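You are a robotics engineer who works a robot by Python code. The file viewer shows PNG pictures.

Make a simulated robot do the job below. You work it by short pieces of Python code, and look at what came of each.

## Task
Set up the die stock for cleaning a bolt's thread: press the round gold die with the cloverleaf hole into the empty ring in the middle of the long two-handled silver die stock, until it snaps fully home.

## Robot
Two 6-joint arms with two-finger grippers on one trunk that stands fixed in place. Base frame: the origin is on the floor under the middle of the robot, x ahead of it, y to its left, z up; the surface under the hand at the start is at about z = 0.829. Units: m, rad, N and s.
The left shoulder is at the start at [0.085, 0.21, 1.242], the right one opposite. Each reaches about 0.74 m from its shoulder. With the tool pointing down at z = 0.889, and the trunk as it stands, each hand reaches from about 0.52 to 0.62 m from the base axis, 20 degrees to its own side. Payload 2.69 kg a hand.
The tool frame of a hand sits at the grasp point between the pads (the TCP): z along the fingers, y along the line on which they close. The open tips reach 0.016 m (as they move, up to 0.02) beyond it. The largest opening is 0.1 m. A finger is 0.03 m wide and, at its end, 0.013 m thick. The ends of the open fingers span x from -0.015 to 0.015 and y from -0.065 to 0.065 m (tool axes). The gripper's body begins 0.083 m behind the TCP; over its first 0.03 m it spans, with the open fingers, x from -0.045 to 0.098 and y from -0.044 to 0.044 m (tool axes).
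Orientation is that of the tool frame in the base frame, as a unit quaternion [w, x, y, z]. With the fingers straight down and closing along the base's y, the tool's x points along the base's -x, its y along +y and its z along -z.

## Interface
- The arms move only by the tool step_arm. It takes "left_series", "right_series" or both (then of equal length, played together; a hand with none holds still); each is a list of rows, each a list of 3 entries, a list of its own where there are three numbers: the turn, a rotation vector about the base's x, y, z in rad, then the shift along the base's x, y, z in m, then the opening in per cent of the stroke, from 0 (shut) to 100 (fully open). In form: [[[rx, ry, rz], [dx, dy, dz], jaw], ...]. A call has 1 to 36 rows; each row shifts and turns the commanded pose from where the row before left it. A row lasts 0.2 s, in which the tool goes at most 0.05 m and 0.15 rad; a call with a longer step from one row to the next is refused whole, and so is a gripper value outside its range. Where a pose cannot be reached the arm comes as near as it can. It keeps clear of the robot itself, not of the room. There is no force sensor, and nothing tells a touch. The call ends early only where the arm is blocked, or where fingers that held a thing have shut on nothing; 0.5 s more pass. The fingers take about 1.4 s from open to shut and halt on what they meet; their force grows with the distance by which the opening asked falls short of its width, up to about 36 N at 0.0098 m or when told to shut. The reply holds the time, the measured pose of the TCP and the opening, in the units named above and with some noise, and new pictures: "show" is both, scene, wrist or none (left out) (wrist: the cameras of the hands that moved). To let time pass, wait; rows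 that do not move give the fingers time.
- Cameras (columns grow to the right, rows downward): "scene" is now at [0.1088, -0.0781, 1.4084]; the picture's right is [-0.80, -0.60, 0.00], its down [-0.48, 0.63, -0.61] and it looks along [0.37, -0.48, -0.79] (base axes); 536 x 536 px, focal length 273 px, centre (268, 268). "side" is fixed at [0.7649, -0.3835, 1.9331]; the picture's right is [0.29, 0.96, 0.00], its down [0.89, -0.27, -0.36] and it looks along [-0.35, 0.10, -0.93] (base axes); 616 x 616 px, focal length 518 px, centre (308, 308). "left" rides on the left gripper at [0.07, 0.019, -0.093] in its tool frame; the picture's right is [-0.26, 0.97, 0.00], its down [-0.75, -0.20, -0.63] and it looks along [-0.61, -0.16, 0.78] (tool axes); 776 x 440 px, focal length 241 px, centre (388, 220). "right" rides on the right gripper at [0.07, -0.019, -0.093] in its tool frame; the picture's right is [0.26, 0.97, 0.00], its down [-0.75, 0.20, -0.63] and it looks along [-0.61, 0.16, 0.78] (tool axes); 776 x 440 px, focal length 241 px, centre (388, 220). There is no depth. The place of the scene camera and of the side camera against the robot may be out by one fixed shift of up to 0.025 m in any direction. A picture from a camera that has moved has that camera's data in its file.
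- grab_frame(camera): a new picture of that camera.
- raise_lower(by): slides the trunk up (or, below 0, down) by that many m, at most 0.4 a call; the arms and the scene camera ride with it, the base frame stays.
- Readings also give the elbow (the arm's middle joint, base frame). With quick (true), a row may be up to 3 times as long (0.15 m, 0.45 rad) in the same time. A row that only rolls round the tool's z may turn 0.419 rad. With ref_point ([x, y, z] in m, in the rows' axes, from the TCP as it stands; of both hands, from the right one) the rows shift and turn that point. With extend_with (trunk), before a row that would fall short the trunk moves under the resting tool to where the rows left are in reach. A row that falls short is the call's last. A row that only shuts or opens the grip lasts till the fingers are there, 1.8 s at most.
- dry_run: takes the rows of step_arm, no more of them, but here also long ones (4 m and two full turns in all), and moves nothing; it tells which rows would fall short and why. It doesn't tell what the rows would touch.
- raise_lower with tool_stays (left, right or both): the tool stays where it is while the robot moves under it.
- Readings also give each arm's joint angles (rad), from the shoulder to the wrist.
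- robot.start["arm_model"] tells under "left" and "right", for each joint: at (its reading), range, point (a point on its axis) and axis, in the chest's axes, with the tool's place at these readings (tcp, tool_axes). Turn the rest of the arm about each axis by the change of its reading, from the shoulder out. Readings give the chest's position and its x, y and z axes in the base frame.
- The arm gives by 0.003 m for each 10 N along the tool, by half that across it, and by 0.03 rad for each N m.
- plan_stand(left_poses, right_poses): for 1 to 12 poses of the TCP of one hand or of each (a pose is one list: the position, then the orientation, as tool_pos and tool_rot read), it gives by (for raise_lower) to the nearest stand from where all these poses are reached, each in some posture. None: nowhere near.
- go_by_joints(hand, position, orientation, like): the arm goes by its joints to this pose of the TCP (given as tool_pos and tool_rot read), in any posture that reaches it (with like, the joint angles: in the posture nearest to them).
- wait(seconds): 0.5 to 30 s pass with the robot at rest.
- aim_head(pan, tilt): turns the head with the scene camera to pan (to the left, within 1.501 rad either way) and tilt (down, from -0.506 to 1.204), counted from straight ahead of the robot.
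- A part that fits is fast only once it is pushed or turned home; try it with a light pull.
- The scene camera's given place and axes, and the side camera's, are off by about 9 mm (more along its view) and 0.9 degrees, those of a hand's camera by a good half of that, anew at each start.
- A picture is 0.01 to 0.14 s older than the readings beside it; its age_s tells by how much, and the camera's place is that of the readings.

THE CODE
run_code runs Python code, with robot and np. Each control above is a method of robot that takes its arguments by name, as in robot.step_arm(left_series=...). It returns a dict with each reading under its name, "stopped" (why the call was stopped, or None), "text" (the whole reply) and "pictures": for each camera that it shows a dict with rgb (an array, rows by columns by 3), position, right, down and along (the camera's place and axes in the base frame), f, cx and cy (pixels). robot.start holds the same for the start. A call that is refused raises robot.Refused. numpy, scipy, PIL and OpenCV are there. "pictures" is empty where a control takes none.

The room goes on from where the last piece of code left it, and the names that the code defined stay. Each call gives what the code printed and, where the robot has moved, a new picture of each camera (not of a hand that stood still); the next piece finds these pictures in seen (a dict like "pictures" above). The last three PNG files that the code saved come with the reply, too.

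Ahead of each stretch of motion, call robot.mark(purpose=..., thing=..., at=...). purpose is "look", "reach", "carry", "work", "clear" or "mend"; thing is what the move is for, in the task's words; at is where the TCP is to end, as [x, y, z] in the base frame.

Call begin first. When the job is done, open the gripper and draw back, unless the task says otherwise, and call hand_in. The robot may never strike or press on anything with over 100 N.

Request:
begin()

```text
The code runs in /workdir/runs/start0.
clock: 0.0
left_tool_pos: [0.5624, 0.2117, 0.9548]
left_tool_rot: [0.0, 0.001, 1.0, 0.001]
left_opening: 0.1003
left_joint angles: [0.93, 0.119, 0.0, 1.119, 0.208, -2.004, 0.236]
left_elbow: [0.327, 0.2026, 1.0874]
right_tool_pos: [0.231, -0.6991, 1.1138]
right_tool_rot: [0.0, 0.0, 1.0, 0.0]
right_opening: 0.0997
right_joint angles: [-0.195, 1.845, 0.0, 0.956, 1.906, -1.574, -0.646]
right_elbow: [0.091, -0.4901, 1.3099]
trunk travel left (down, up): [-0.793, 0.147]
chest position: [-0.001, -0.0012, 1.2355]
chest axes: [[1.0, 0.0, -0.0001], [0.0, 1.0, 0.0002], [0.0001, -0.0002, 1.0]]
head pan, tilt: [-0.925, 0.918]
at 0 s; pictures: scene, right, left, side
```

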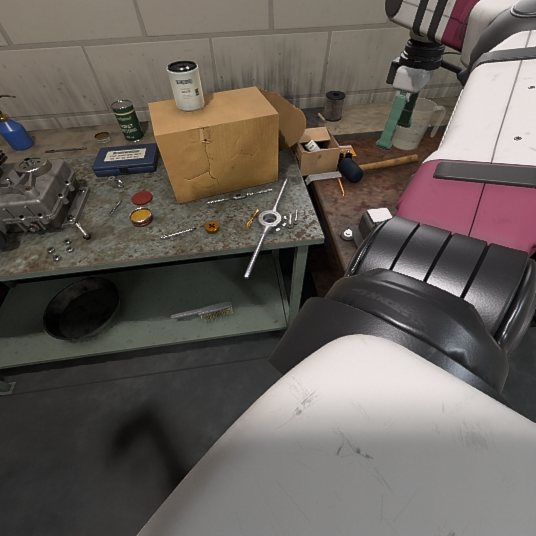

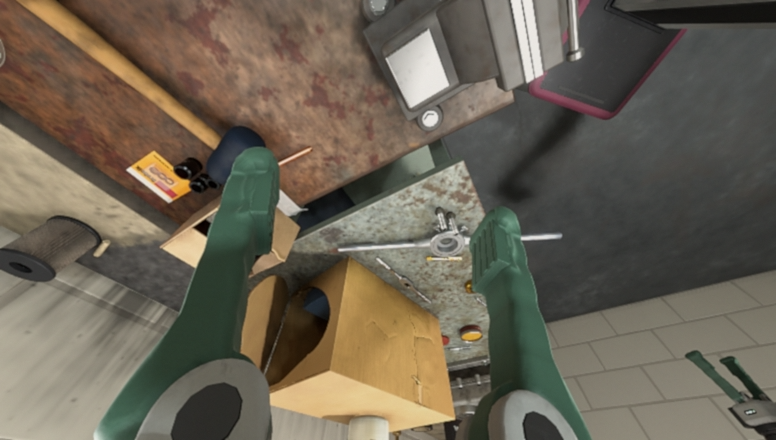

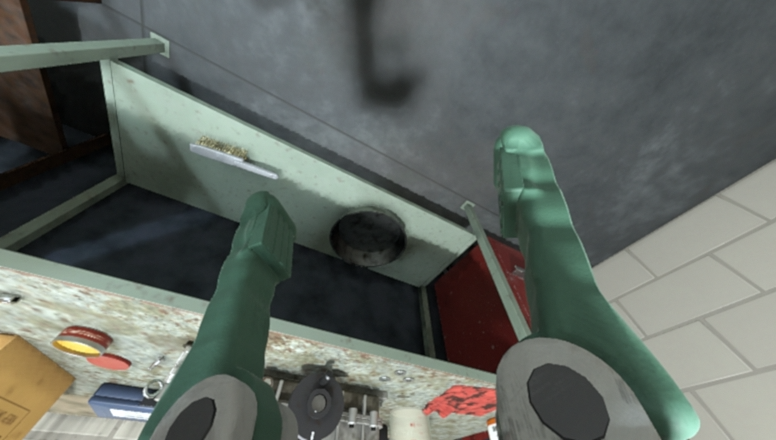

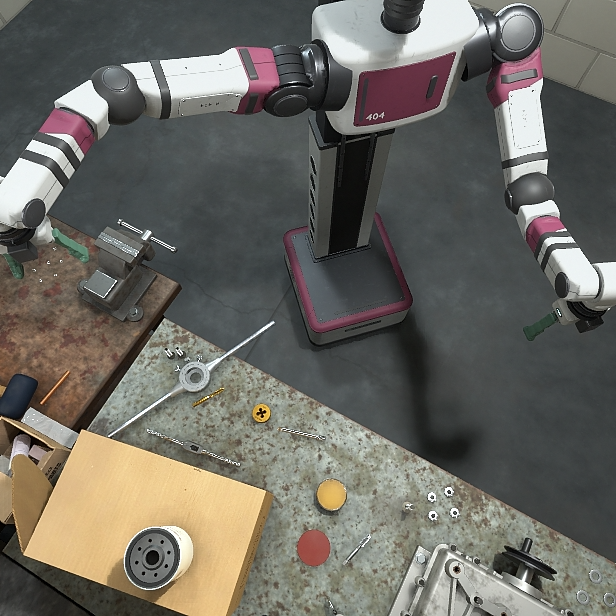

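```python
from PIL import Image
import cv2
S=robot.start
print(S.keys())
P=S['pictures']
for k,p in P.items():
    print(k,{a:(np.round(b,4) if a!='rgb' else b.shape) for a,b in p.items()})
def crop(p,box,scale,name):
    im=Image.fromarray(p['rgb'].astype(np.uint8)).crop(box)
    im=im.resize((im.width*scale,im.height*scale),Image.BICUBIC); im.save(name)
crop(P['side'],(140,320,300,440),7,'a.png')
crop(P['scene'],(190,170,320,290),8,'b.png')
crop(P['right'],(390,190,510,310),8,'c.png')
print(S['arm_model'])
```

```text
dict_keys(['stopped', 'text', 'clock', 'left_tool_pos', 'left_tool_rot', 'left_opening', 'left_joint angles', 'left_elbow', 'right_tool_pos', 'right_tool_rot', 'right_opening', 'right_joint angles', 'right_elbow', 'trunk travel left (down, up)', 'chest position', 'chest axes', 'head pan, tilt', 'pictures', 'arm_model'])
scene {'position': array([ 0.1088, -0.0781,  1.4084]), 'right': array([-0.7987, -0.6017,  0.    ]), 'down': array([-0.4781,  0.6347, -0.6071]), 'along': array([ 0.3653, -0.4849, -0.7946]), 'f': np.float64(272.9), 'cx': np.float64(268.0), 'cy': np.float64(268.0), 'age_s': np.float64(0.137), 'rgb': (536, 536, 3)}
right {'position': array([ 0.1591, -0.7175,  1.2051]), 'right': array([-2.582e-01,  9.661e-01,  7.000e-04]), 'down': array([0.7509, 0.2002, 0.6294]), 'along': array([ 0.6078,  0.1631, -0.7771]), 'f': np.float64(241.1), 'cx': np.float64(388.0), 'cy': np.float64(220.0), 'age_s': np.float64(0.133), 'rgb': (440, 776, 3)}
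left {'position': array([0.4895, 0.2311, 1.0479]), 'right': array([0.2585, 0.966 , 0.0018]), 'down': array([ 0.7503, -0.2019,  0.6295]), 'along': array([ 0.6085, -0.1613, -0.777 ]), 'f': np.float64(241.1), 'cx': np.float64(388.0), 'cy': np.float64(220.0), 'age_s': np.float64(0.133), 'rgb': (440, 776, 3)}
side {'position': array([ 0.7649, -0.3835,  1.9331]), 'right': array([0.2854, 0.9584, 0.    ]), 'down': array([ 0.8937, -0.2661, -0.3613]), 'along': array([-0.3463,  0.1031, -0.9324]), 'f': np.float64(517.7), 'cx': np.float64(308.0), 'cy': np.float64(308.0), 'age_s': np.float64(0.117), 'rgb': (616, 616, 3)}
{'left': {'at': [0.92939, 0.11798, 0.0, 1.11788, 0.207, -2.00329, 0.23492], 'range': [[-1.15192, 2.96706], [-0.40143, 2.56563], [0.0, 0.0], [0.03491, 2.51327], [-2.86234, 2.86234], [-2.00713, 2.00713], [-3.00197, 3.00197]], 'point': [[0.0698, 0.1483, 0.0], [0.085, 0.2102, 0.0073], [0.153, 0.2103, -0.0458], [0.3282, 0.204, -0.1487], [0.407, 0.1909, -0.1416], [0.5616, 0.2122, -0.0745], [0.5616, 0.2122, -0.1295]], 'axis': [[0.0, -0.9554, -0.2953], [0.5982, -0.2366, 0.7656], [0.0, 0.0, 0.0], [-0.145, -0.9716, -0.187], [-0.8828, 0.2124, -0.4191], [-0.2337, -0.9723, -0.0005], [-0.0001, -0.0005, 1.0]], 'slides': [False, False, False, False, False, False, False], 'tcp': [0.5616, 0.2123, -0.2795], 'tool_axes': [[-1.0, 0.0009, -0.0001], [0.0009, 1.0, 0.0005], [0.0001, 0.0005, -1.0]]}, 'right': {'at': [-0.196, 1.84429, 0.0, 0.95609, 1.90555, -1.57499, -0.6463], 'range': [[-1.15192, 2.96706], [-0.40143, 2.56563], [0.0, 0.0], [0.03491, 2.51327], [-2.86234, 2.86234], [-2.00713, 2.00713], [-3.00197, 3.00197]], 'point': [[0.0698, -0.1478, 0.0001], [0.0661, -0.2119, 0.0005], [0.0657, -0.295, 0.0238], [0.0916, -0.4904, 0.0732], [0.1361, -0.5565, 0.0826], [0.2296, -0.6983, 0.0833], [0.2296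, -0.6983, 0.0283]], 'axis': [[0.0, -0.9553, 0.2957], [-0.9809, 0.0576, 0.186], [0.0, 0.0, 0.0], [0.1946, 0.2646, 0.9445], [0.7983, -0.6022, 0.0042], [-0.6022, -0.7983, 0.0], [0.0, 0.0, -1.0]], 'slides': [False, False, False, False, False, False, False], 'tcp': [0.2296, -0.6983, -0.1217], 'tool_axes': [[-1.0, 0.0, 0.0], [0.0, 1.0, 0.0], [0.0, 0.0, -1.0]]}}
at 0 s; pictures: a.png, b.png, c.png
```

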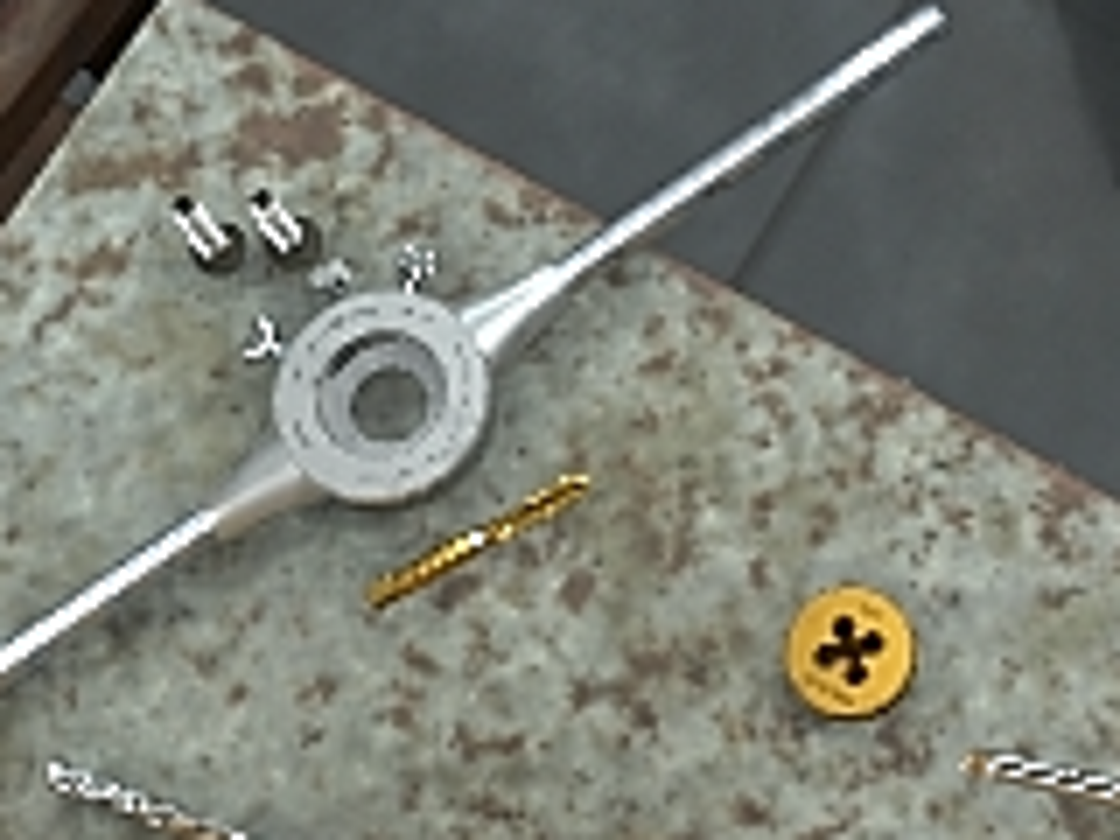

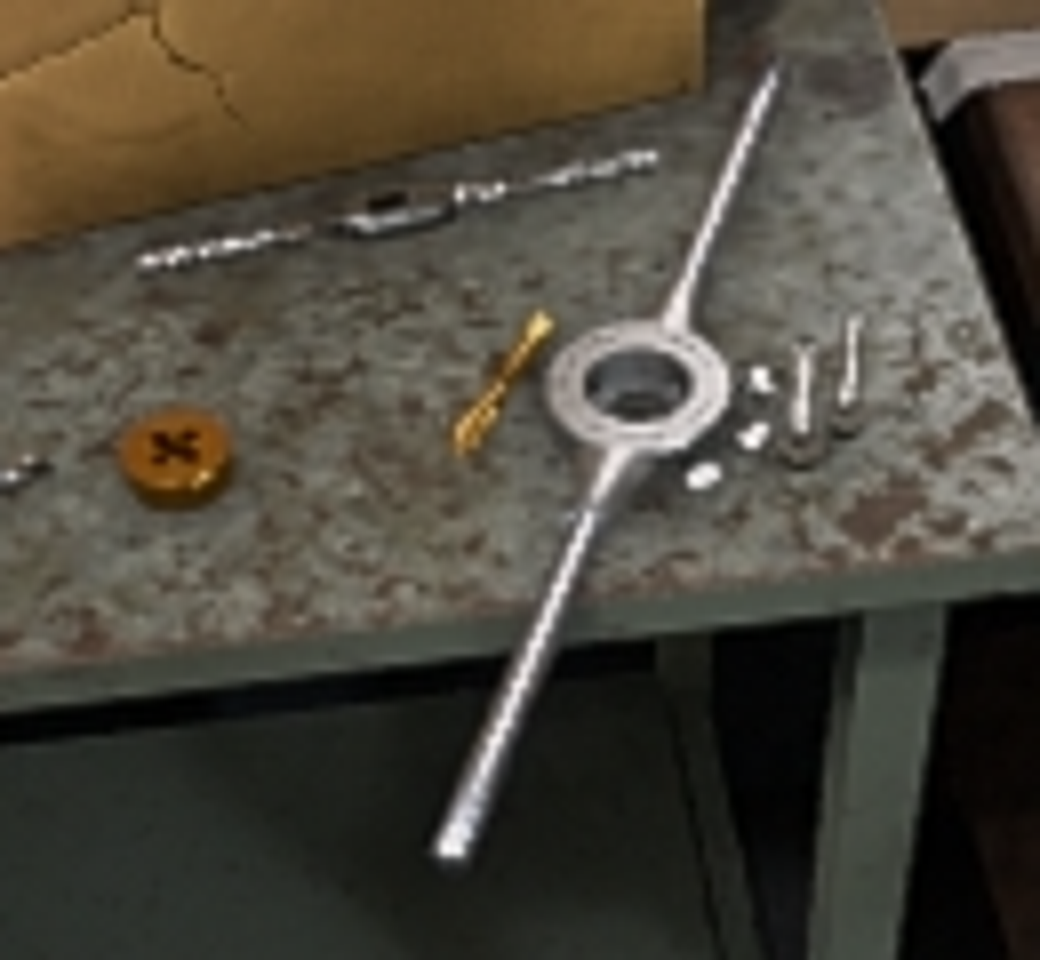

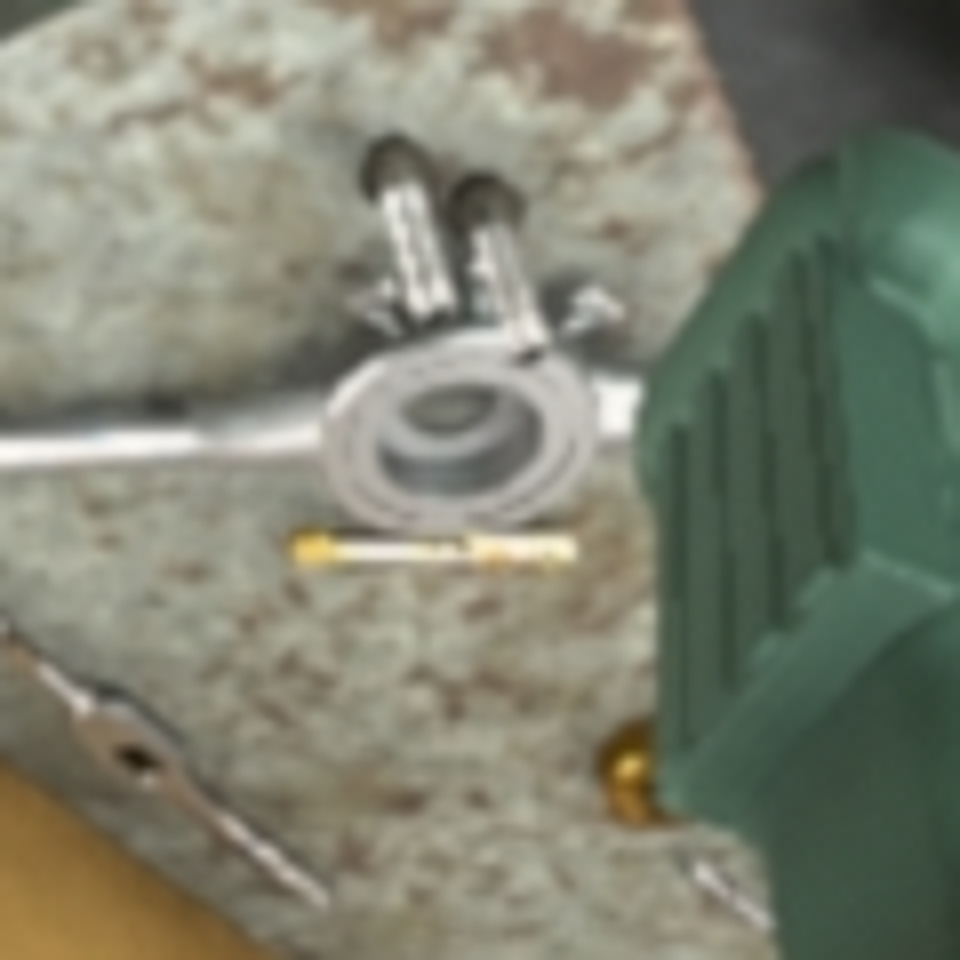

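```python
def ray(p,u,v):
    d=p['along']+p['right']*(u-p['cx'])/p['f']+p['down']*(v-p['cy'])/p['f']
    return np.array(p['position']),d/np.linalg.norm(d)
def onz(p,u,v,z):
    o,d=ray(p,u,v); return o+d*(z-o[2])/d[2]
def tri(rs):
    A=np.zeros((3,3));b=np.zeros(3)
    for o,d in rs:
        M=np.eye(3)-np.outer(d,d);A+=M;b+=M@o
    x=np.linalg.solve(A,b)
    return x,[np.linalg.norm(np.cross(x-o,d)) for o,d in rs]
def proj(p,X):
    d=np.array(X)-p['position']; z=d@p['along']
    return np.array([p['cx']+p['f']*(d@p['right'])/z,p['cy']+p['f']*(d@p['down'])/z]).T
sd=lambda u,v:(140+u/7,320+v/7); sc=lambda u,v:(190+u/8,170+v/8); rt=lambda u,v:(390+u/8,190+v/8)
pts={'ring':dict(side=sd(380,396),scene=sc(637,385),right=rt(461,436)),
'die':dict(side=sd(850,650),scene=sc(177,447)),
'endnear':dict(side=sd(940,14),scene=sc(452,855),right=(562,236)),
'endfar':dict(scene=sc(776,68),right=(339,249)),
'bolt1top':dict(side=sd(183,205),scene=sc(856,315),right=rt(432,318)),
'bolt2top':dict(side=sd(262,198),scene=sc(806,343),right=rt(530,355)),
'bolt1base':dict(side=sd(220,248),scene=sc(847,420),right=rt(396,172)),
'bolt2base':dict(side=sd(296,244),scene=sc(803,450),right=rt(487,207)),
'tap1':dict(side=sd(372,598),scene=sc(541,318),right=rt(297,549)),
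'tap2':dict(side=sd(588,480),scene=sc(460,450),right=rt(577,548)),
}
for k,v in pts.items():
    x,e=tri([ray(P[c],*uv) for c,uv in v.items()])
    print(k,x.round(4),np.round(e,4))
    for c,uv in v.items(): print('    ',c,onz(P[c],*uv,0.845).round(4))
```

```text
ring [ 0.4474 -0.5332  0.8853] [0.0072 0.0058 0.0106]
     side [ 0.4423 -0.5419  0.845 ]
     scene [ 0.4779 -0.5763  0.845 ]
     right [ 0.4724 -0.5042  0.845 ]
die [ 0.5641 -0.4235  0.8796] [0.0015 0.0015]
     side [ 0.5583 -0.4236  0.845 ]
     scene [ 0.5932 -0.4476  0.845 ]
endnear [ 0.3743 -0.3429  0.8827] [0.0106 0.0039 0.0117]
     side [ 0.3714 -0.3448  0.845 ]
     scene [ 0.3943 -0.3665  0.845 ]
     right [ 0.3901 -0.2894  0.845 ]
endfar [ 0.5145 -0.7227  0.881 ] [0.006 0.006]
     scene [ 0.5501 -0.7734  0.845 ]
     right [ 0.5444 -0.7222  0.845 ]
bolt1top [ 0.3863 -0.5723  0.9213] [0.0066 0.0058 0.0092]
     side [ 0.365  -0.5881  0.845 ]
     scene [ 0.4338 -0.6593  0.845 ]
     right [ 0.4362 -0.5279  0.845 ]
bolt2top [ 0.3908 -0.5498  0.922 ] [0.0068 0.0062 0.0099]
     side [ 0.3698 -0.564   0.845 ]
     scene [ 0.4402 -0.6342  0.845 ]
     right [ 0.4413 -0.4991  0.845 ]
bolt1base [ 0.3855 -0.5726  0.8747] [0.007  0.0056 0.0097]
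     side [ 0.382  -0.5797  0.845 ]
     scene [ 0.4041 -0.608   0.845 ]
     right [ 0.3962 -0.5542  0.845 ]
bolt2base [ 0.3897 -0.5503  0.8747] [0.008  0.006  0.0104]
     side [ 0.3875 -0.5568  0.845 ]
     scene [ 0.4082 -0.585   0.845 ]
     right [ 0.4003 -0.5293  0.845 ]
tap1 [ 0.504  -0.5501  0.8748] [0.0059 0.0057 0.0095]
     side [ 0.5023 -0.5571  0.845 ]
     scene [ 0.5305 -0.5843  0.845 ]
     right [ 0.5245 -0.5301  0.845 ]
tap2 [ 0.4862 -0.4813  0.8731] [0.0073 0.005  0.0099]
     side [ 0.4859 -0.4868  0.845 ]
     scene [ 0.509  -0.5091  0.845 ]
     right [ 0.5043 -0.4555  0.845 ]
at 0 s; pictures: none, as the robot has not moved
```

```python
pts={'boxTopFR':dict(side=(82,429),scene=(278,113),right=(333,370)),
'boxTopFL':dict(side=(268,491),scene=(156,135),right=(453,420)),
'boxBotFR':dict(scene=(278,181),right=(349,257)),
'benchcorner':dict(side=(164,318),scene=(324,237),right=(464,161)),
'drill':dict(side=(279,429),scene=(196,228)),
'vise':dict(side=(99,284),scene=(379,214),right=(418,68)),
}
for k,v in pts.items():
    x,e=tri([ray(P[c],*uv) for c,uv in v.items()])
    print(k,x.round(4),np.round(e,4))
p0=np.array(S['right_tool_pos'])
way=[np.array([0.44,-0.52,1.0]),np.array([0.565,-0.415,0.94]),np.array([0.565,-0.415,0.85]),np.array([0.565,-0.415,0.92]),np.array([0.447,-0.53,0.92]),np.array([0.447,-0.53,0.85])]
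rows=[];q=p0
for w in way:
    rows.append([[0,0,0],list(w-q),70]);q=w
r=robot.dry_run(right_series=rows);print(r['text'])
print(robot.plan_stand(right_poses=[list(w)+[0,0,1,0] for w in way])['text'])
```

```text
boxTopFR [ 0.544  -0.6984  1.0804] [0.002  0.0057 0.0069]
boxTopFL [ 0.7198 -0.4357  1.0812] [0.0029 0.0032 0.0028]
boxBotFR [ 0.5345 -0.7     0.8773] [0.0047 0.0047]
benchcorner [ 0.2935 -0.5728  0.8717] [0.0093 0.0069 0.0127]
drill [ 0.6037 -0.3979  0.8684] [0.0011 0.0011]
vise [ 0.1987 -0.6836  0.9229] [0.0099 0.0088 0.0155]
right hand would fall short: row 3, 4 (row 3: the arm is stretched; short by 0.068 m and 0.0 rad; another posture of the arm reaches the last pose; with extend_with the robot looks for a place from which the rows are in reach)
by: None
at 0 s; pictures: scene, side
```

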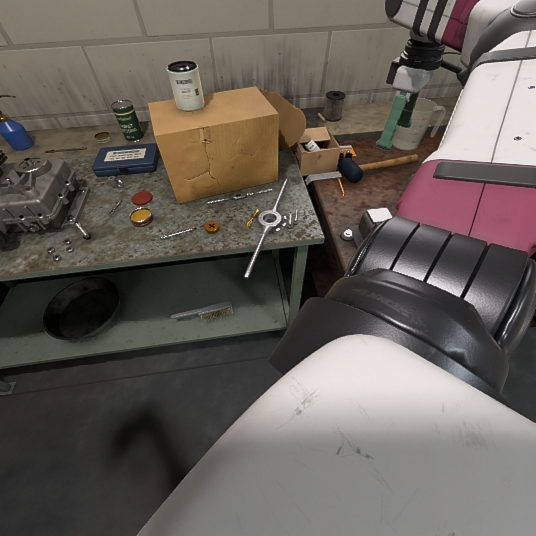

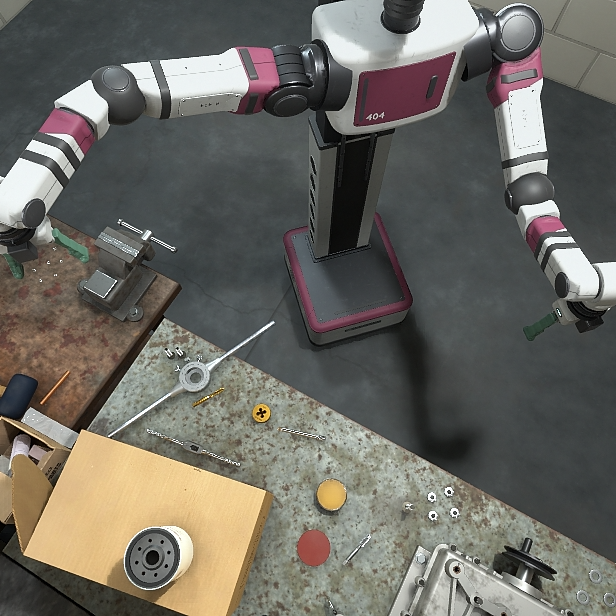

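```python
from scipy.spatial.transform import Rotation as Rot
from scipy.optimize import least_squares
M=S['arm_model']['right']
def fk(q,chest,allp=False):
    R=np.eye(3);t=np.zeros(3);ps=[]
    for i in range(7):
        a=np.array(M['axis'][i]);p=np.array(M['point'][i])
        ps.append(R@p+t+chest)
        if np.linalg.norm(a)<.5: continue
        Ri=Rot.from_rotvec(a/np.linalg.norm(a)*(q[i]-M['at'][i])).as_matrix()
        t=t+R@(p-Ri@p);R=R@Ri
    out=(R@np.array(M['tcp'])+t+chest,R@np.array(M['tool_axes']).T)
    return out+(ps,) if allp else out
idx=[0,1,3,4,5,6]
lo=np.array(M['range'])[idx,0];hi=np.array(M['range'])[idx,1]
def ik(p,Rt,chest,q0):
    def full(x):
        q=np.zeros(7);q[idx]=x;return q
    def f(x):
        a,b=fk(full(x),chest)
        return np.r_[a-p,0.3*Rot.from_matrix(b@Rt.T).as_rotvec()]
    s=least_squares(f,np.clip(np.array(q0)[idx],lo+1e-4,hi-1e-4),bounds=(lo,hi))
    return full(s.x),np.linalg.norm(s.fun)
R0=np.diag([-1.,1,-1])
ch0=np.array(S['chest position'])
for dz in [0,-0.05,-0.1,-0.13,-0.16,-0.2]:
    print('dz',dz)
    q=S['right_joint angles']
    for w in [[0.3,-0.64,1.08],[0.44,-0.52,1.0],[0.565,-0.415,0.94],[0.565,-0.415,0.89],[0.565,-0.415,0.85],[0.447,-0.53,0.92],[0.447,-0.53,0.87]]:
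        q,e=ik(np.array(w),R0,ch0+[0,0,dz],q);print('  ',w,q.round(2),round(e,4))
for z in (0.85,0.87,0.89):
  print(z,robot.plan_stand(right_poses=[[0.565,-0.415,z,0,0,1,0]])['text'])
```

```text
dz 0
   [0.3, -0.64, 1.08] [-0.03  1.72  0.    1.31  1.72 -1.58 -0.26] 0.0
   [0.44, -0.52, 1.0] [ 0.55  0.99  0.    1.37  0.95 -1.98 -0.01] 0.0
   [0.565, -0.415, 0.94] [ 1.09  0.52  0.    0.44  0.4  -1.6  -0.2 ] 0.0
   [0.565, -0.415, 0.89] [ 1.07  0.48  0.    0.3   0.39 -1.42 -0.23] 0.0089
   [0.565, -0.415, 0.85] [ 1.01  0.45  0.    0.29  0.38 -1.33 -0.22] 0.0195
   [0.447, -0.53, 0.92] [ 1.09  0.78  0.    0.03  0.5  -1.39 -0.6 ] 0.0251
   [0.447, -0.53, 0.87] [ 1.    0.73  0.    0.03  0.54 -1.28 -0.6 ] 0.0134
dz -0.05
   [0.3, -0.64, 1.08] [ 0.1   1.77  0.    1.26  1.73 -1.72 -0.28] 0.0
   [0.44, -0.52, 1.0] [ 0.55  1.11  0.    1.46  1.11 -2.01  0.07] 0.015
   [0.565, -0.415, 0.94] [ 1.07  0.56  0.    0.67  0.43 -1.81 -0.14] 0.0
   [0.565, -0.415, 0.89] [ 1.09  0.52  0.    0.44  0.4  -1.6  -0.2 ] 0.0
   [0.565, -0.415, 0.85] [ 1.09  0.49  0.    0.3   0.39 -1.44 -0.23] 0.0066
   [0.447, -0.53, 0.92] [ 1.19  0.83  0.    0.03  0.46 -1.5  -0.61] 0.033
   [0.447, -0.53, 0.87] [ 1.09  0.78  0.    0.03  0.5  -1.39 -0.6 ] 0.0251
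dz -0.1
   [0.3, -0.64, 1.08] [ 0.42  1.7   0.    1.16  1.54 -2.   -0.31] 0.0
   [0.44, -0.52, 1.0] [ 0.55  1.25  0.    1.56  1.29 -2.01  0.16] 0.0302
   [0.565, -0.415, 0.94] [ 1.14  0.6   0.    0.73  0.44 -1.94 -0.13] 0.0
   [0.565, -0.415, 0.89] [ 1.07  0.56  0.    0.67  0.43 -1.81 -0.14] 0.0
   [0.565, -0.415, 0.85] [ 1.07  0.53  0.    0.52  0.4  -1.66 -0.18] 0.0
   [0.447, -0.53, 0.92] [ 0.63  1.    0.    1.28  0.92 -2.01 -0.07] 0.001
   [0.447, -0.53, 0.87] [ 0.57  0.93  0.    1.22  0.85 -1.9  -0.12] 0.0
dz -0.13
   [0.3, -0.64, 1.08] [ 0.42  1.76  0.    1.18  1.6  -2.01 -0.3 ] 0.0102
   [0.44, -0.52, 1.0] [ 0.56  1.33  0.    1.59  1.38 -2.01  0.2 ] 0.0387
   [0.565, -0.415, 0.94] [ 1.19  0.62  0.    0.72  0.44 -1.99 -0.13] 0.0
   [0.565, -0.415, 0.89] [ 1.1   0.58  0.    0.72  0.44 -1.89 -0.13] 0.0
   [0.565, -0.415, 0.85] [ 1.07  0.55  0.    0.65  0.42 -1.78 -0.15] 0.0
   [0.447, -0.53, 0.92] [ 0.62  1.07  0.    1.34  1.02 -2.01 -0.02] 0.015
   [0.447, -0.53, 0.87] [ 0.61  0.97  0.    1.26  0.89 -1.97 -0.08] 0.0
dz -0.16
   [0.3, -0.64, 1.08] [ 0.42  1.84  0.    1.19  1.67 -2.01 -0.29] 0.0217
   [0.44, -0.52, 1.0] [ 0.58  1.41  0.    1.61  1.46 -2.01  0.23] 0.0477
   [0.565, -0.415, 0.94] [ 1.29  0.63  0.    0.64  0.42 -2.01 -0.16] 0.0013
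   [0.565, -0.415, 0.89] [ 1.15  0.61  0.    0.73  0.44 -1.96 -0.13] 0.0
   [0.565, -0.415, 0.85] [ 1.09  0.58  0.    0.71  0.44 -1.87 -0.13] 0.0
   [0.447, -0.53, 0.92] [ 1.04  0.95  0.    0.72  0.63 -2.01 -0.39] 0.0357
   [0.447, -0.53, 0.87] [ 0.63  1.02  0.    1.29  0.95 -2.01 -0.06] 0.0059
dz -0.2
   [0.3, -0.64, 1.08] [-0.9   2.47  0.    0.36  2.79 -1.82 -0.86] 0.0164
   [0.44, -0.52, 1.0] [-0.53  2.57  0.    1.31  2.68 -1.19 -0.31] 0.0523
   [0.565, -0.415, 0.94] [-0.41  2.57  0.    1.82  2.5  -0.68  0.04] 0.1649
   [0.565, -0.415, 0.89] [-0.58  2.57  0.    2.06  1.8  -0.33  0.7 ] 0.1668
   [0.565, -0.415, 0.85] [-0.95  2.57  0.    1.35 -0.08  0.74  2.49] 0.1233
   [0.447, -0.53, 0.92] [-1.15  2.57  0.    0.76 -0.11  1.3   2.39] 0.0071
   [0.447, -0.53, 0.87] [-1.15  2.56  0.    0.96 -0.12  1.08  2.41] 0.0173
0.85 by: None
0.87 by: None
0.89 by: None
at 0 s; pictures: scene, side
```

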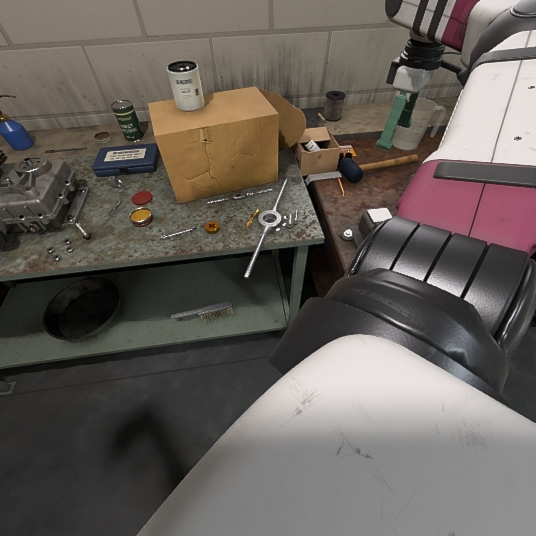

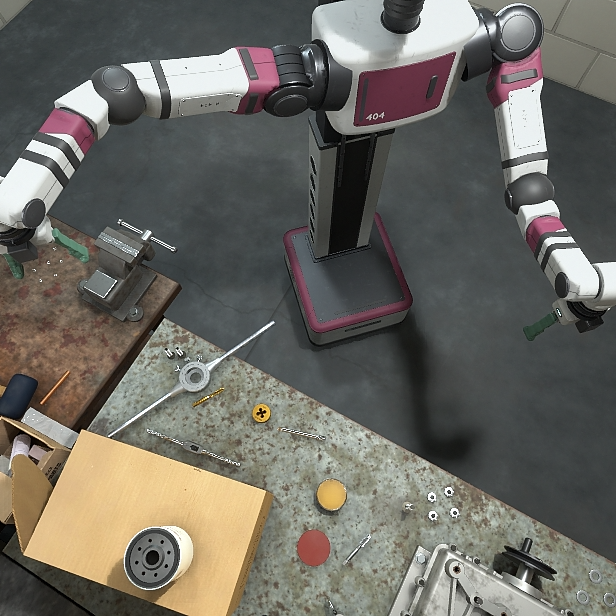

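```python
def line(d,n,j0,j1=None,rv=(0,0,0)):
    j1=j0 if j1 is None else j1
    t=np.linspace(0,1,n+1); s=t*t*(3-2*t)
    return [[[float(x) for x in np.array(rv)*(s[i+1]-s[i])],[float(x) for x in np.array(d)*(s[i+1]-s[i])],float(j0+(j1-j0)*t[i+1])] for i in range(n)]
for tgt in ([0.45,-0.51,1.02],[0.45,-0.51,1.0],[0.46,-0.505,1.02]):
    rows=line(np.array(tgt)-p0,12,100,76)
    print(tgt,robot.dry_run(right_series=rows)['text'],ik(np.array(tgt),R0,ch0,[0.55,1,0,1.3,1,-1.9,0]))
```

```text
[0.45, -0.51, 1.02] right hand would fall short: row 11 (row 11: joint 5 at its end (1 is at the shoulder); short by 0.017 m and 0.0 rad; another posture of the arm reaches the last pose; with extend_with the robot looks for a place from which the rows are in reach) (array([ 0.58851685,  0.99149741,  0.        ,  1.3844365 ,  0.96454774,
       -2.00713   ,  0.01686256]), np.float64(0.008219398825477441))
[0.45, -0.51, 1.0] every row is in reach (array([ 0.58856144,  0.94577168,  0.        ,  1.35136934,  0.90504032,
       -2.0023433 , -0.00847277]), np.float64(1.2353314424682212e-06))
[0.46, -0.505, 1.02] right hand would fall short: row 10, 12 (row 10: joint 5 at its end (1 is at the shoulder); short by 0.01 m and 0.017 rad; another posture of the arm reaches the last pose; with extend_with the robot looks for a place from which the rows are in reach) (array([ 0.63512338,  0.95119831,  0.        ,  1.3278425 ,  0.90728586,
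       -2.00713   , -0.01335313]), np.float64(0.010400010335000551))
at 0 s; pictures: scene, side
```

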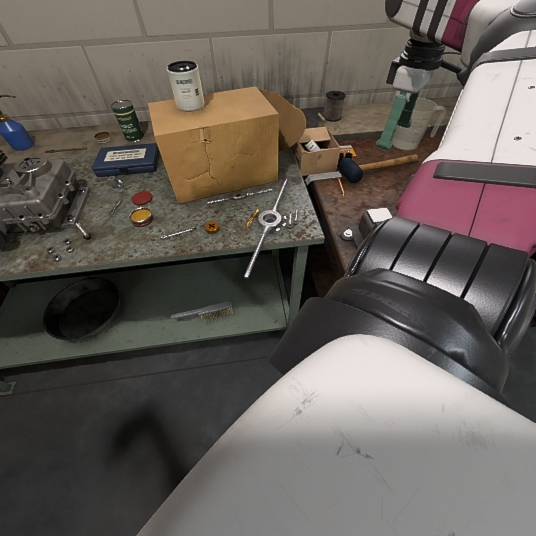

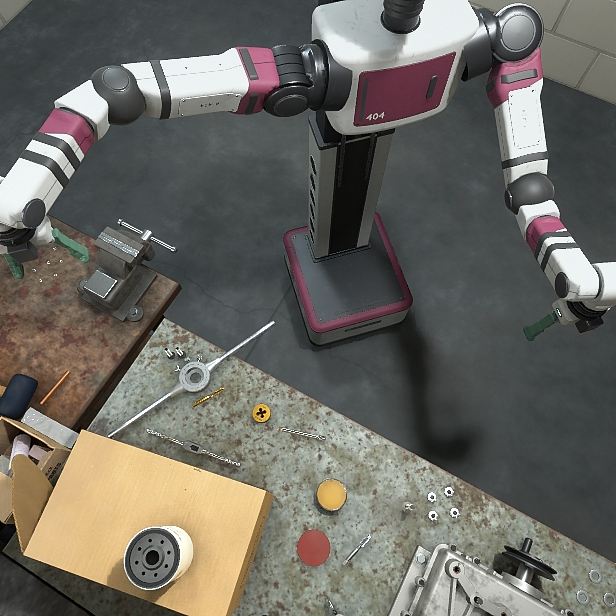

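```python
views=[]
def snap(name,n=6):
    rs=[robot.grab_frame(camera='right') for _ in range(n)]
    ps=[r['pictures']['right'] for r in rs]
    v={k:np.mean([np.array(p[k],float) for p in ps],axis=0) for k in ['rgb','position','right','down','along','f','cx','cy']}
    v['name']=name
    if 'right_tool_pos' in rs[0]:
        v['tp']=np.mean([r['right_tool_pos'] for r in rs],axis=0)
        v['tR']=Rot.from_quat([np.roll(r['right_tool_rot'],-1) for r in rs]).mean().as_matrix()
        v['open']=np.mean([r['right_opening'] for r in rs])
    v['last']=rs[-1]
    views.append(v);return v
v0=snap('start');print(v0['last']['text'])
cmd=np.array([0.445,-0.52,0.99])
rows=line(cmd-p0,12,100,80)
d=robot.dry_run(right_series=rows)['text'];print(d)
if 'every row' in d:
    robot.mark(purpose='reach',thing='round gold die',at=[0.557,-0.412,0.885])
    r=robot.step_arm(right_series=rows);print(r['text'])
    v1=snap('overring')
    crop(v1,(288,120,588,400),4,'a.png')
```

```text
taken
every row is in reach
clock: 3.4
left_tool_pos: [0.5627, 0.2115, 0.9547]
left_tool_rot: [0.0, 0.001, 1.0, 0.001]
left_opening: 0.1003
left_joint angles: [0.93, 0.117, 0.0, 1.117, 0.206, -2.002, 0.236]
left_elbow: [0.327, 0.2026, 1.0874]
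right_tool_pos: [0.4435, -0.5194, 0.9894]
right_tool_rot: [-0.002, 0.001, 1.0, 0.001]
right_opening: 0.0786
right_joint angles: [0.557, 0.962, 0.0, 1.335, 0.916, -1.969, -0.031]
right_elbow: [0.2223, -0.4345, 1.1205]
right joints allow a turn about the tool's z of: [2.967, -2.967]
trunk travel left (down, up): [-0.793, 0.147]
chest position: [-0.0009, -0.0011, 1.2355]
chest axes: [[1.0, -0.0001, -0.0002], [0.0001, 1.0, 0.0002], [0.0002, -0.0002, 1.0]]
head pan, tilt: [-0.925, 0.918]
at 3 s; pictures: scene, right, side, a.png
```

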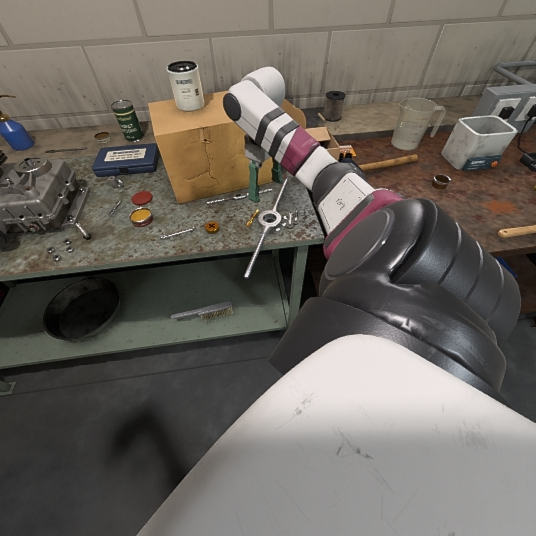

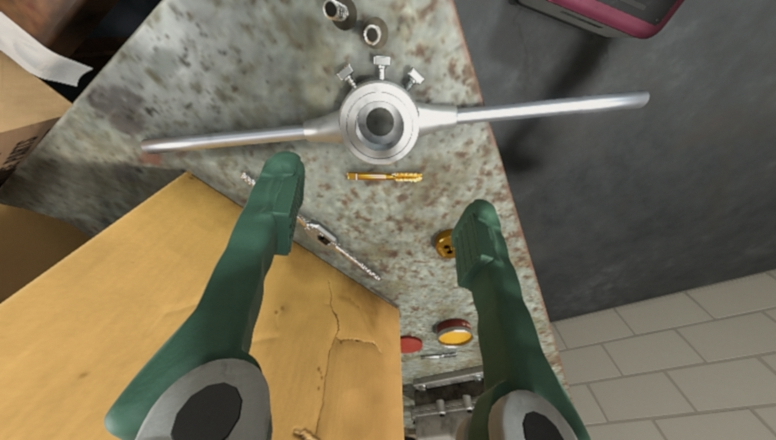

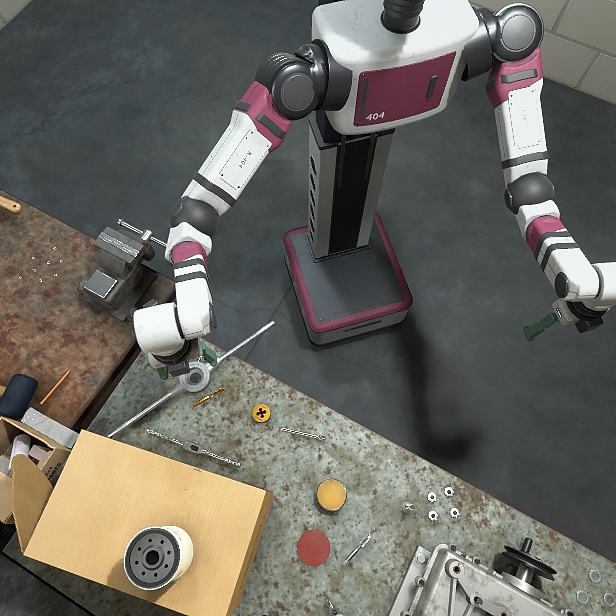

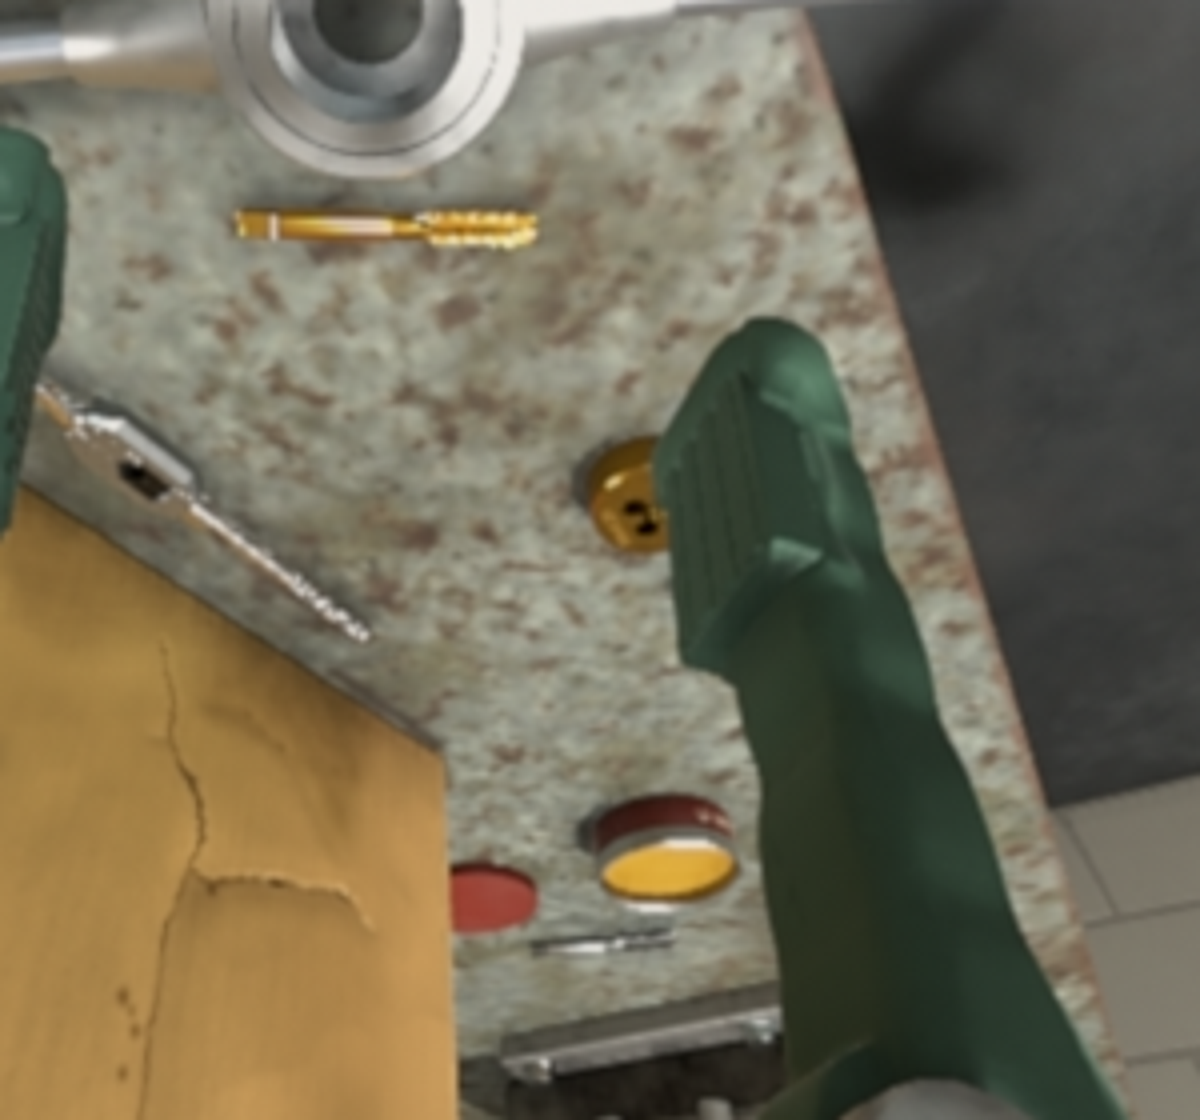

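```python
print(v1['last'].keys())
v1['r']=r; v0['r']=S
crop(v1,(320,45,440,185),8,'a.png')
def ortho(v,z,x0,x1,y0,y1,res):
    xs=np.arange(x0,x1,res);ys=np.arange(y0,y1,res)
    X,Y=np.meshgrid(xs,ys,indexing='ij')
    uv=proj(v,np.c_[X.ravel(),Y.ravel(),np.full(X.size,z)])-0.5
    return cv2.remap(v['rgb'].astype(np.float32),uv[:,0].reshape(X.shape).astype(np.float32),uv[:,1].reshape(X.shape).astype(np.float32),cv2.INTER_CUBIC)
def save(a,n): Image.fromarray(np.clip(a,0,255).astype(np.uint8)).save(n)
for nm,a,b in [('ring',rt(461,436),(379,122.5)),('tap1',rt(293,549),(288+237/4,120+224/4)),('tap2',rt(577,548),(288+537/4,120+228/4)),('end',(562,236),(649,98)),('endfar',(339,249),(141,147)),('wr',rt(135,757),(288+140/4,120+478/4)),('tin',(471,335),(288+668/4,120+873/4))]:
    print(nm,*[np.round(x,4) for x in tri([ray(v0,*a),ray(v1,*b)])])
save(np.hstack([ortho(v,0.855,0.3,0.65,-0.65,-0.3,0.0007) for v in (v0,v1,P['side'])]),'b.png')
for v in views: print({k:np.round(v[k],4) for k in ['position','right','down','along']})
```

```text
dict_keys(['stopped', 'text', 'taken', 'pictures'])
ring [ 0.4327 -0.5295  0.8892] [0.0015 0.0015]
tap1 [ 0.4931 -0.5463  0.8751] [0.001 0.001]
tap2 [ 0.4762 -0.4757  0.8735] [0.0009 0.0009]
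end [ 0.3641 -0.3374  0.8856] [0.0001 0.0001]
endfar [ 0.5064 -0.7217  0.8805] [0. 0.]
wr [ 0.5807 -0.5606  0.8786] [0.0011 0.0011]
tin [ 0.7703 -0.3056  0.8745] [0.0014 0.0014]
{'position': array([ 0.1591, -0.7175,  1.2051]), 'right': array([-2.582e-01,  9.661e-01,  7.000e-04]), 'down': array([0.7509, 0.2002, 0.6294]), 'along': array([ 0.6078,  0.1631, -0.7771])}
{'position': array([ 0.3735, -0.5372,  1.0826]), 'right': array([-0.2555,  0.9668,  0.0031]), 'down': array([0.7537, 0.1972, 0.627 ]), 'along': array([ 0.6055,  0.1626, -0.7791])}
at 3 s; pictures: a.png, b.png
```

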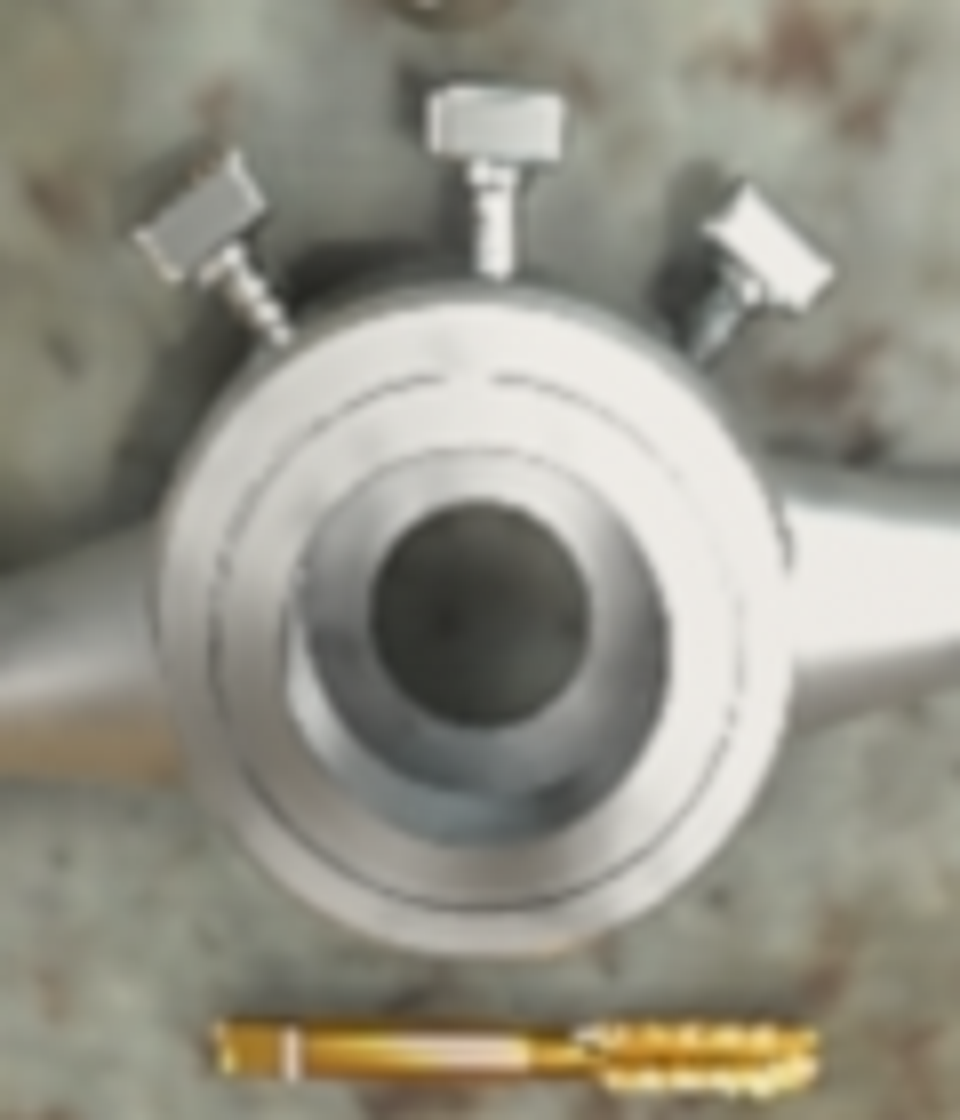

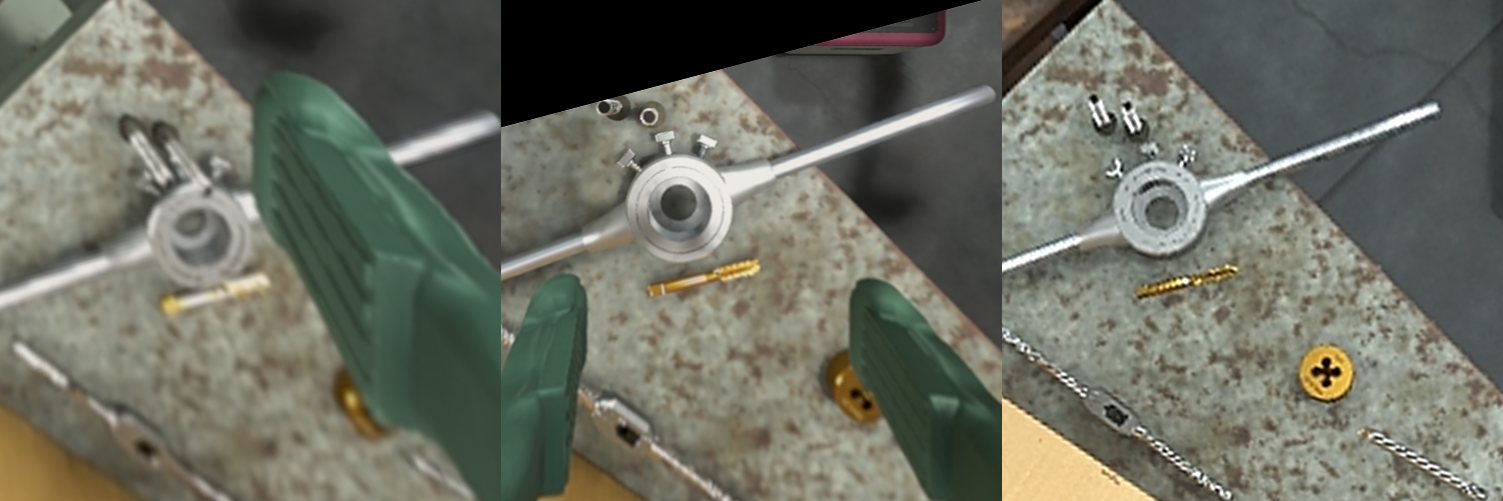

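```python
die=onz(v1,288+643/4,120+517/4,0.882);print(die)
for dz in [0,-0.03,-0.05,-0.07]:
    print('dz',dz)
    for w in [[die[0],die[1],0.95],[die[0],die[1],0.89],[0.433,-0.53,0.95],[0.433,-0.53,0.90]]:
        q,e=ik(np.array(w),R0,ch0+[0,0,dz],r['right_joint angles']);print('  ',np.round(w,3),q.round(2),round(e,4))
way=[np.array([die[0],die[1],0.94]),np.array([die[0],die[1],0.888]),np.array([die[0],die[1],0.93]),np.array([0.433,-0.53,0.93]),np.array([0.433,-0.53,0.89])]
rows=[];q=cmd
for w in way:
    rows.append([[0,0,0],list(w-q),70]);q=w
print(robot.dry_run(right_series=rows)['text'])
```

```text
[ 0.55419226 -0.41433263  0.882     ]
dz 0
   [ 0.554 -0.414  0.95 ] [ 0.96  0.54  0.    0.76  0.44 -1.77 -0.12] 0.0
   [ 0.554 -0.414  0.89 ] [ 1.06  0.49  0.    0.3   0.39 -1.43 -0.23] 0.0007
   [ 0.433 -0.53   0.95 ] [ 0.49  0.93  0.    1.29  0.88 -1.86 -0.09] 0.0
   [ 0.433 -0.53   0.9  ] [ 0.47  0.84  0.    1.16  0.78 -1.74 -0.16] 0.0
dz -0.03
   [ 0.554 -0.414  0.95 ] [ 0.98  0.57  0.    0.83  0.46 -1.87 -0.1 ] 0.0
   [ 0.554 -0.414  0.89 ] [ 0.96  0.52  0.    0.63  0.42 -1.65 -0.16] 0.0
   [ 0.433 -0.53   0.95 ] [ 0.51  0.98  0.    1.34  0.94 -1.92 -0.05] 0.0
   [ 0.433 -0.53   0.9  ] [ 0.48  0.9   0.    1.25  0.84 -1.82 -0.12] 0.0
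dz -0.05
   [ 0.554 -0.414  0.95 ] [ 1.    0.58  0.    0.87  0.47 -1.92 -0.09] 0.0
   [ 0.554 -0.414  0.89 ] [ 0.96  0.53  0.    0.72  0.43 -1.74 -0.13] 0.0
   [ 0.433 -0.53   0.95 ] [ 0.53  1.02  0.    1.36  0.97 -1.96 -0.03] 0.0
   [ 0.433 -0.53   0.9  ] [ 0.49  0.93  0.    1.29  0.88 -1.86 -0.09] 0.0
dz -0.07
   [ 0.554 -0.414  0.95 ] [ 1.03  0.6   0.    0.89  0.48 -1.97 -0.08] 0.0
   [ 0.554 -0.414  0.89 ] [ 0.96  0.55  0.    0.79  0.45 -1.81 -0.11] 0.0
   [ 0.433 -0.53   0.95 ] [ 0.56  1.05  0.    1.37  1.01 -2.   -0.01] 0.0
   [ 0.433 -0.53   0.9  ] [ 0.5   0.97  0.    1.32  0.92 -1.9  -0.06] 0.0
every row is in reach
at 3 s; pictures: scene, side
```

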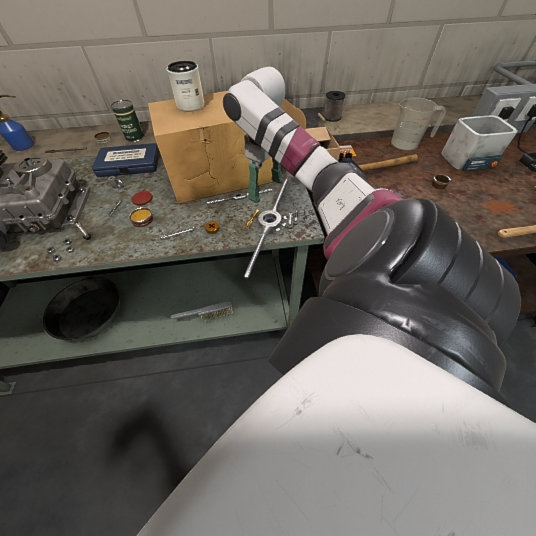

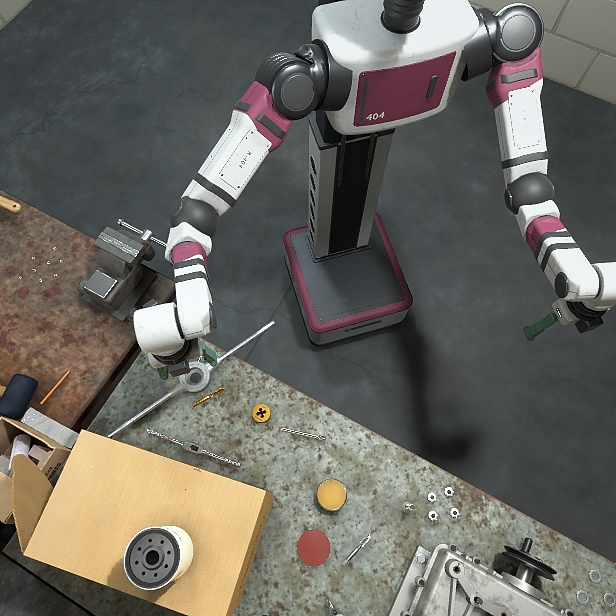

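```python
robot.mark(purpose='reach',thing='round gold die',at=[0.554,-0.414,0.892])
r=robot.raise_lower(by=-0.04);print(r['text'])
v2=snap('overring2');v2['r']=r
cmd=cmd+[0,0,-0.04]
tgt=np.array([0.553,-0.414,0.93])
rows=line(tgt-cmd,8,79,64)
d=robot.dry_run(right_series=rows)['text'];print(d)
if 'every row' in d and abs(r['right_tool_pos'][2]-0.95)<0.005:
    r=robot.step_arm(right_series=rows);print(r['text']);cmd=tgt
    v3=snap('overdie');v3['r']=r
    crop(v3,(300,90,500,270),6,'a.png')
crop(v2,(300,40,460,220),6,'b.png')
```

```text
clock: 4.5
left_tool_pos: [0.5612, 0.2123, 0.9155]
left_tool_rot: [0.0, 0.0, 1.0, 0.001]
left_opening: 0.1003
left_joint angles: [0.932, 0.119, 0.0, 1.119, 0.208, -2.005, 0.236]
left_elbow: [0.3274, 0.2017, 1.0436]
right_tool_pos: [0.4427, -0.5193, 0.9498]
right_tool_rot: [-0.002, 0.001, 1.0, 0.001]
right_opening: 0.0786
right_joint angles: [0.56, 0.962, 0.0, 1.335, 0.916, -1.97, -0.031]
right_elbow: [0.2215, -0.4354, 1.0806]
trunk travel left (down, up): [-0.753, 0.187]
chest position: [0.0006, -0.0001, 1.1944]
chest axes: [[1.0, 0.0, 0.0002], [0.0, 1.0, 0.0], [-0.0002, 0.0, 1.0]]
head pan, tilt: [-0.925, 0.918]
every row is in reach
clock: 6.5
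left_tool_pos: [0.5622, 0.2125, 0.9145]
left_tool_rot: [0.0, 0.001, 1.0, 0.001]
left_opening: 0.1003
left_joint angles: [0.932, 0.117, 0.0, 1.115, 0.208, -2.004, 0.236]
left_elbow: [0.3274, 0.2017, 1.0436]
right_tool_pos: [0.5518, -0.4128, 0.931]
right_tool_rot: [-0.001, 0.001, 1.0, -0.001]
right_opening: 0.0641
right_joint angles: [0.946, 0.56, 0.0, 0.874, 0.463, -1.873, -0.084]
right_elbow: [0.3278, -0.3199, 1.0887]
right joints allow a turn about the tool's z of: [2.967, -2.793]
trunk travel left (down, up): [-0.753, 0.187]
chest position: [0.001, -0.0003, 1.1943]
chest axes: [[1.0, 0.0, -0.0002], [0.0, 1.0, 0.0001], [0.0002, -0.0001, 1.0]]
head pan, tilt: [-0.925, 0.918]
at 6 s; pictures: scene, right, left, side, a.png, b.png
```

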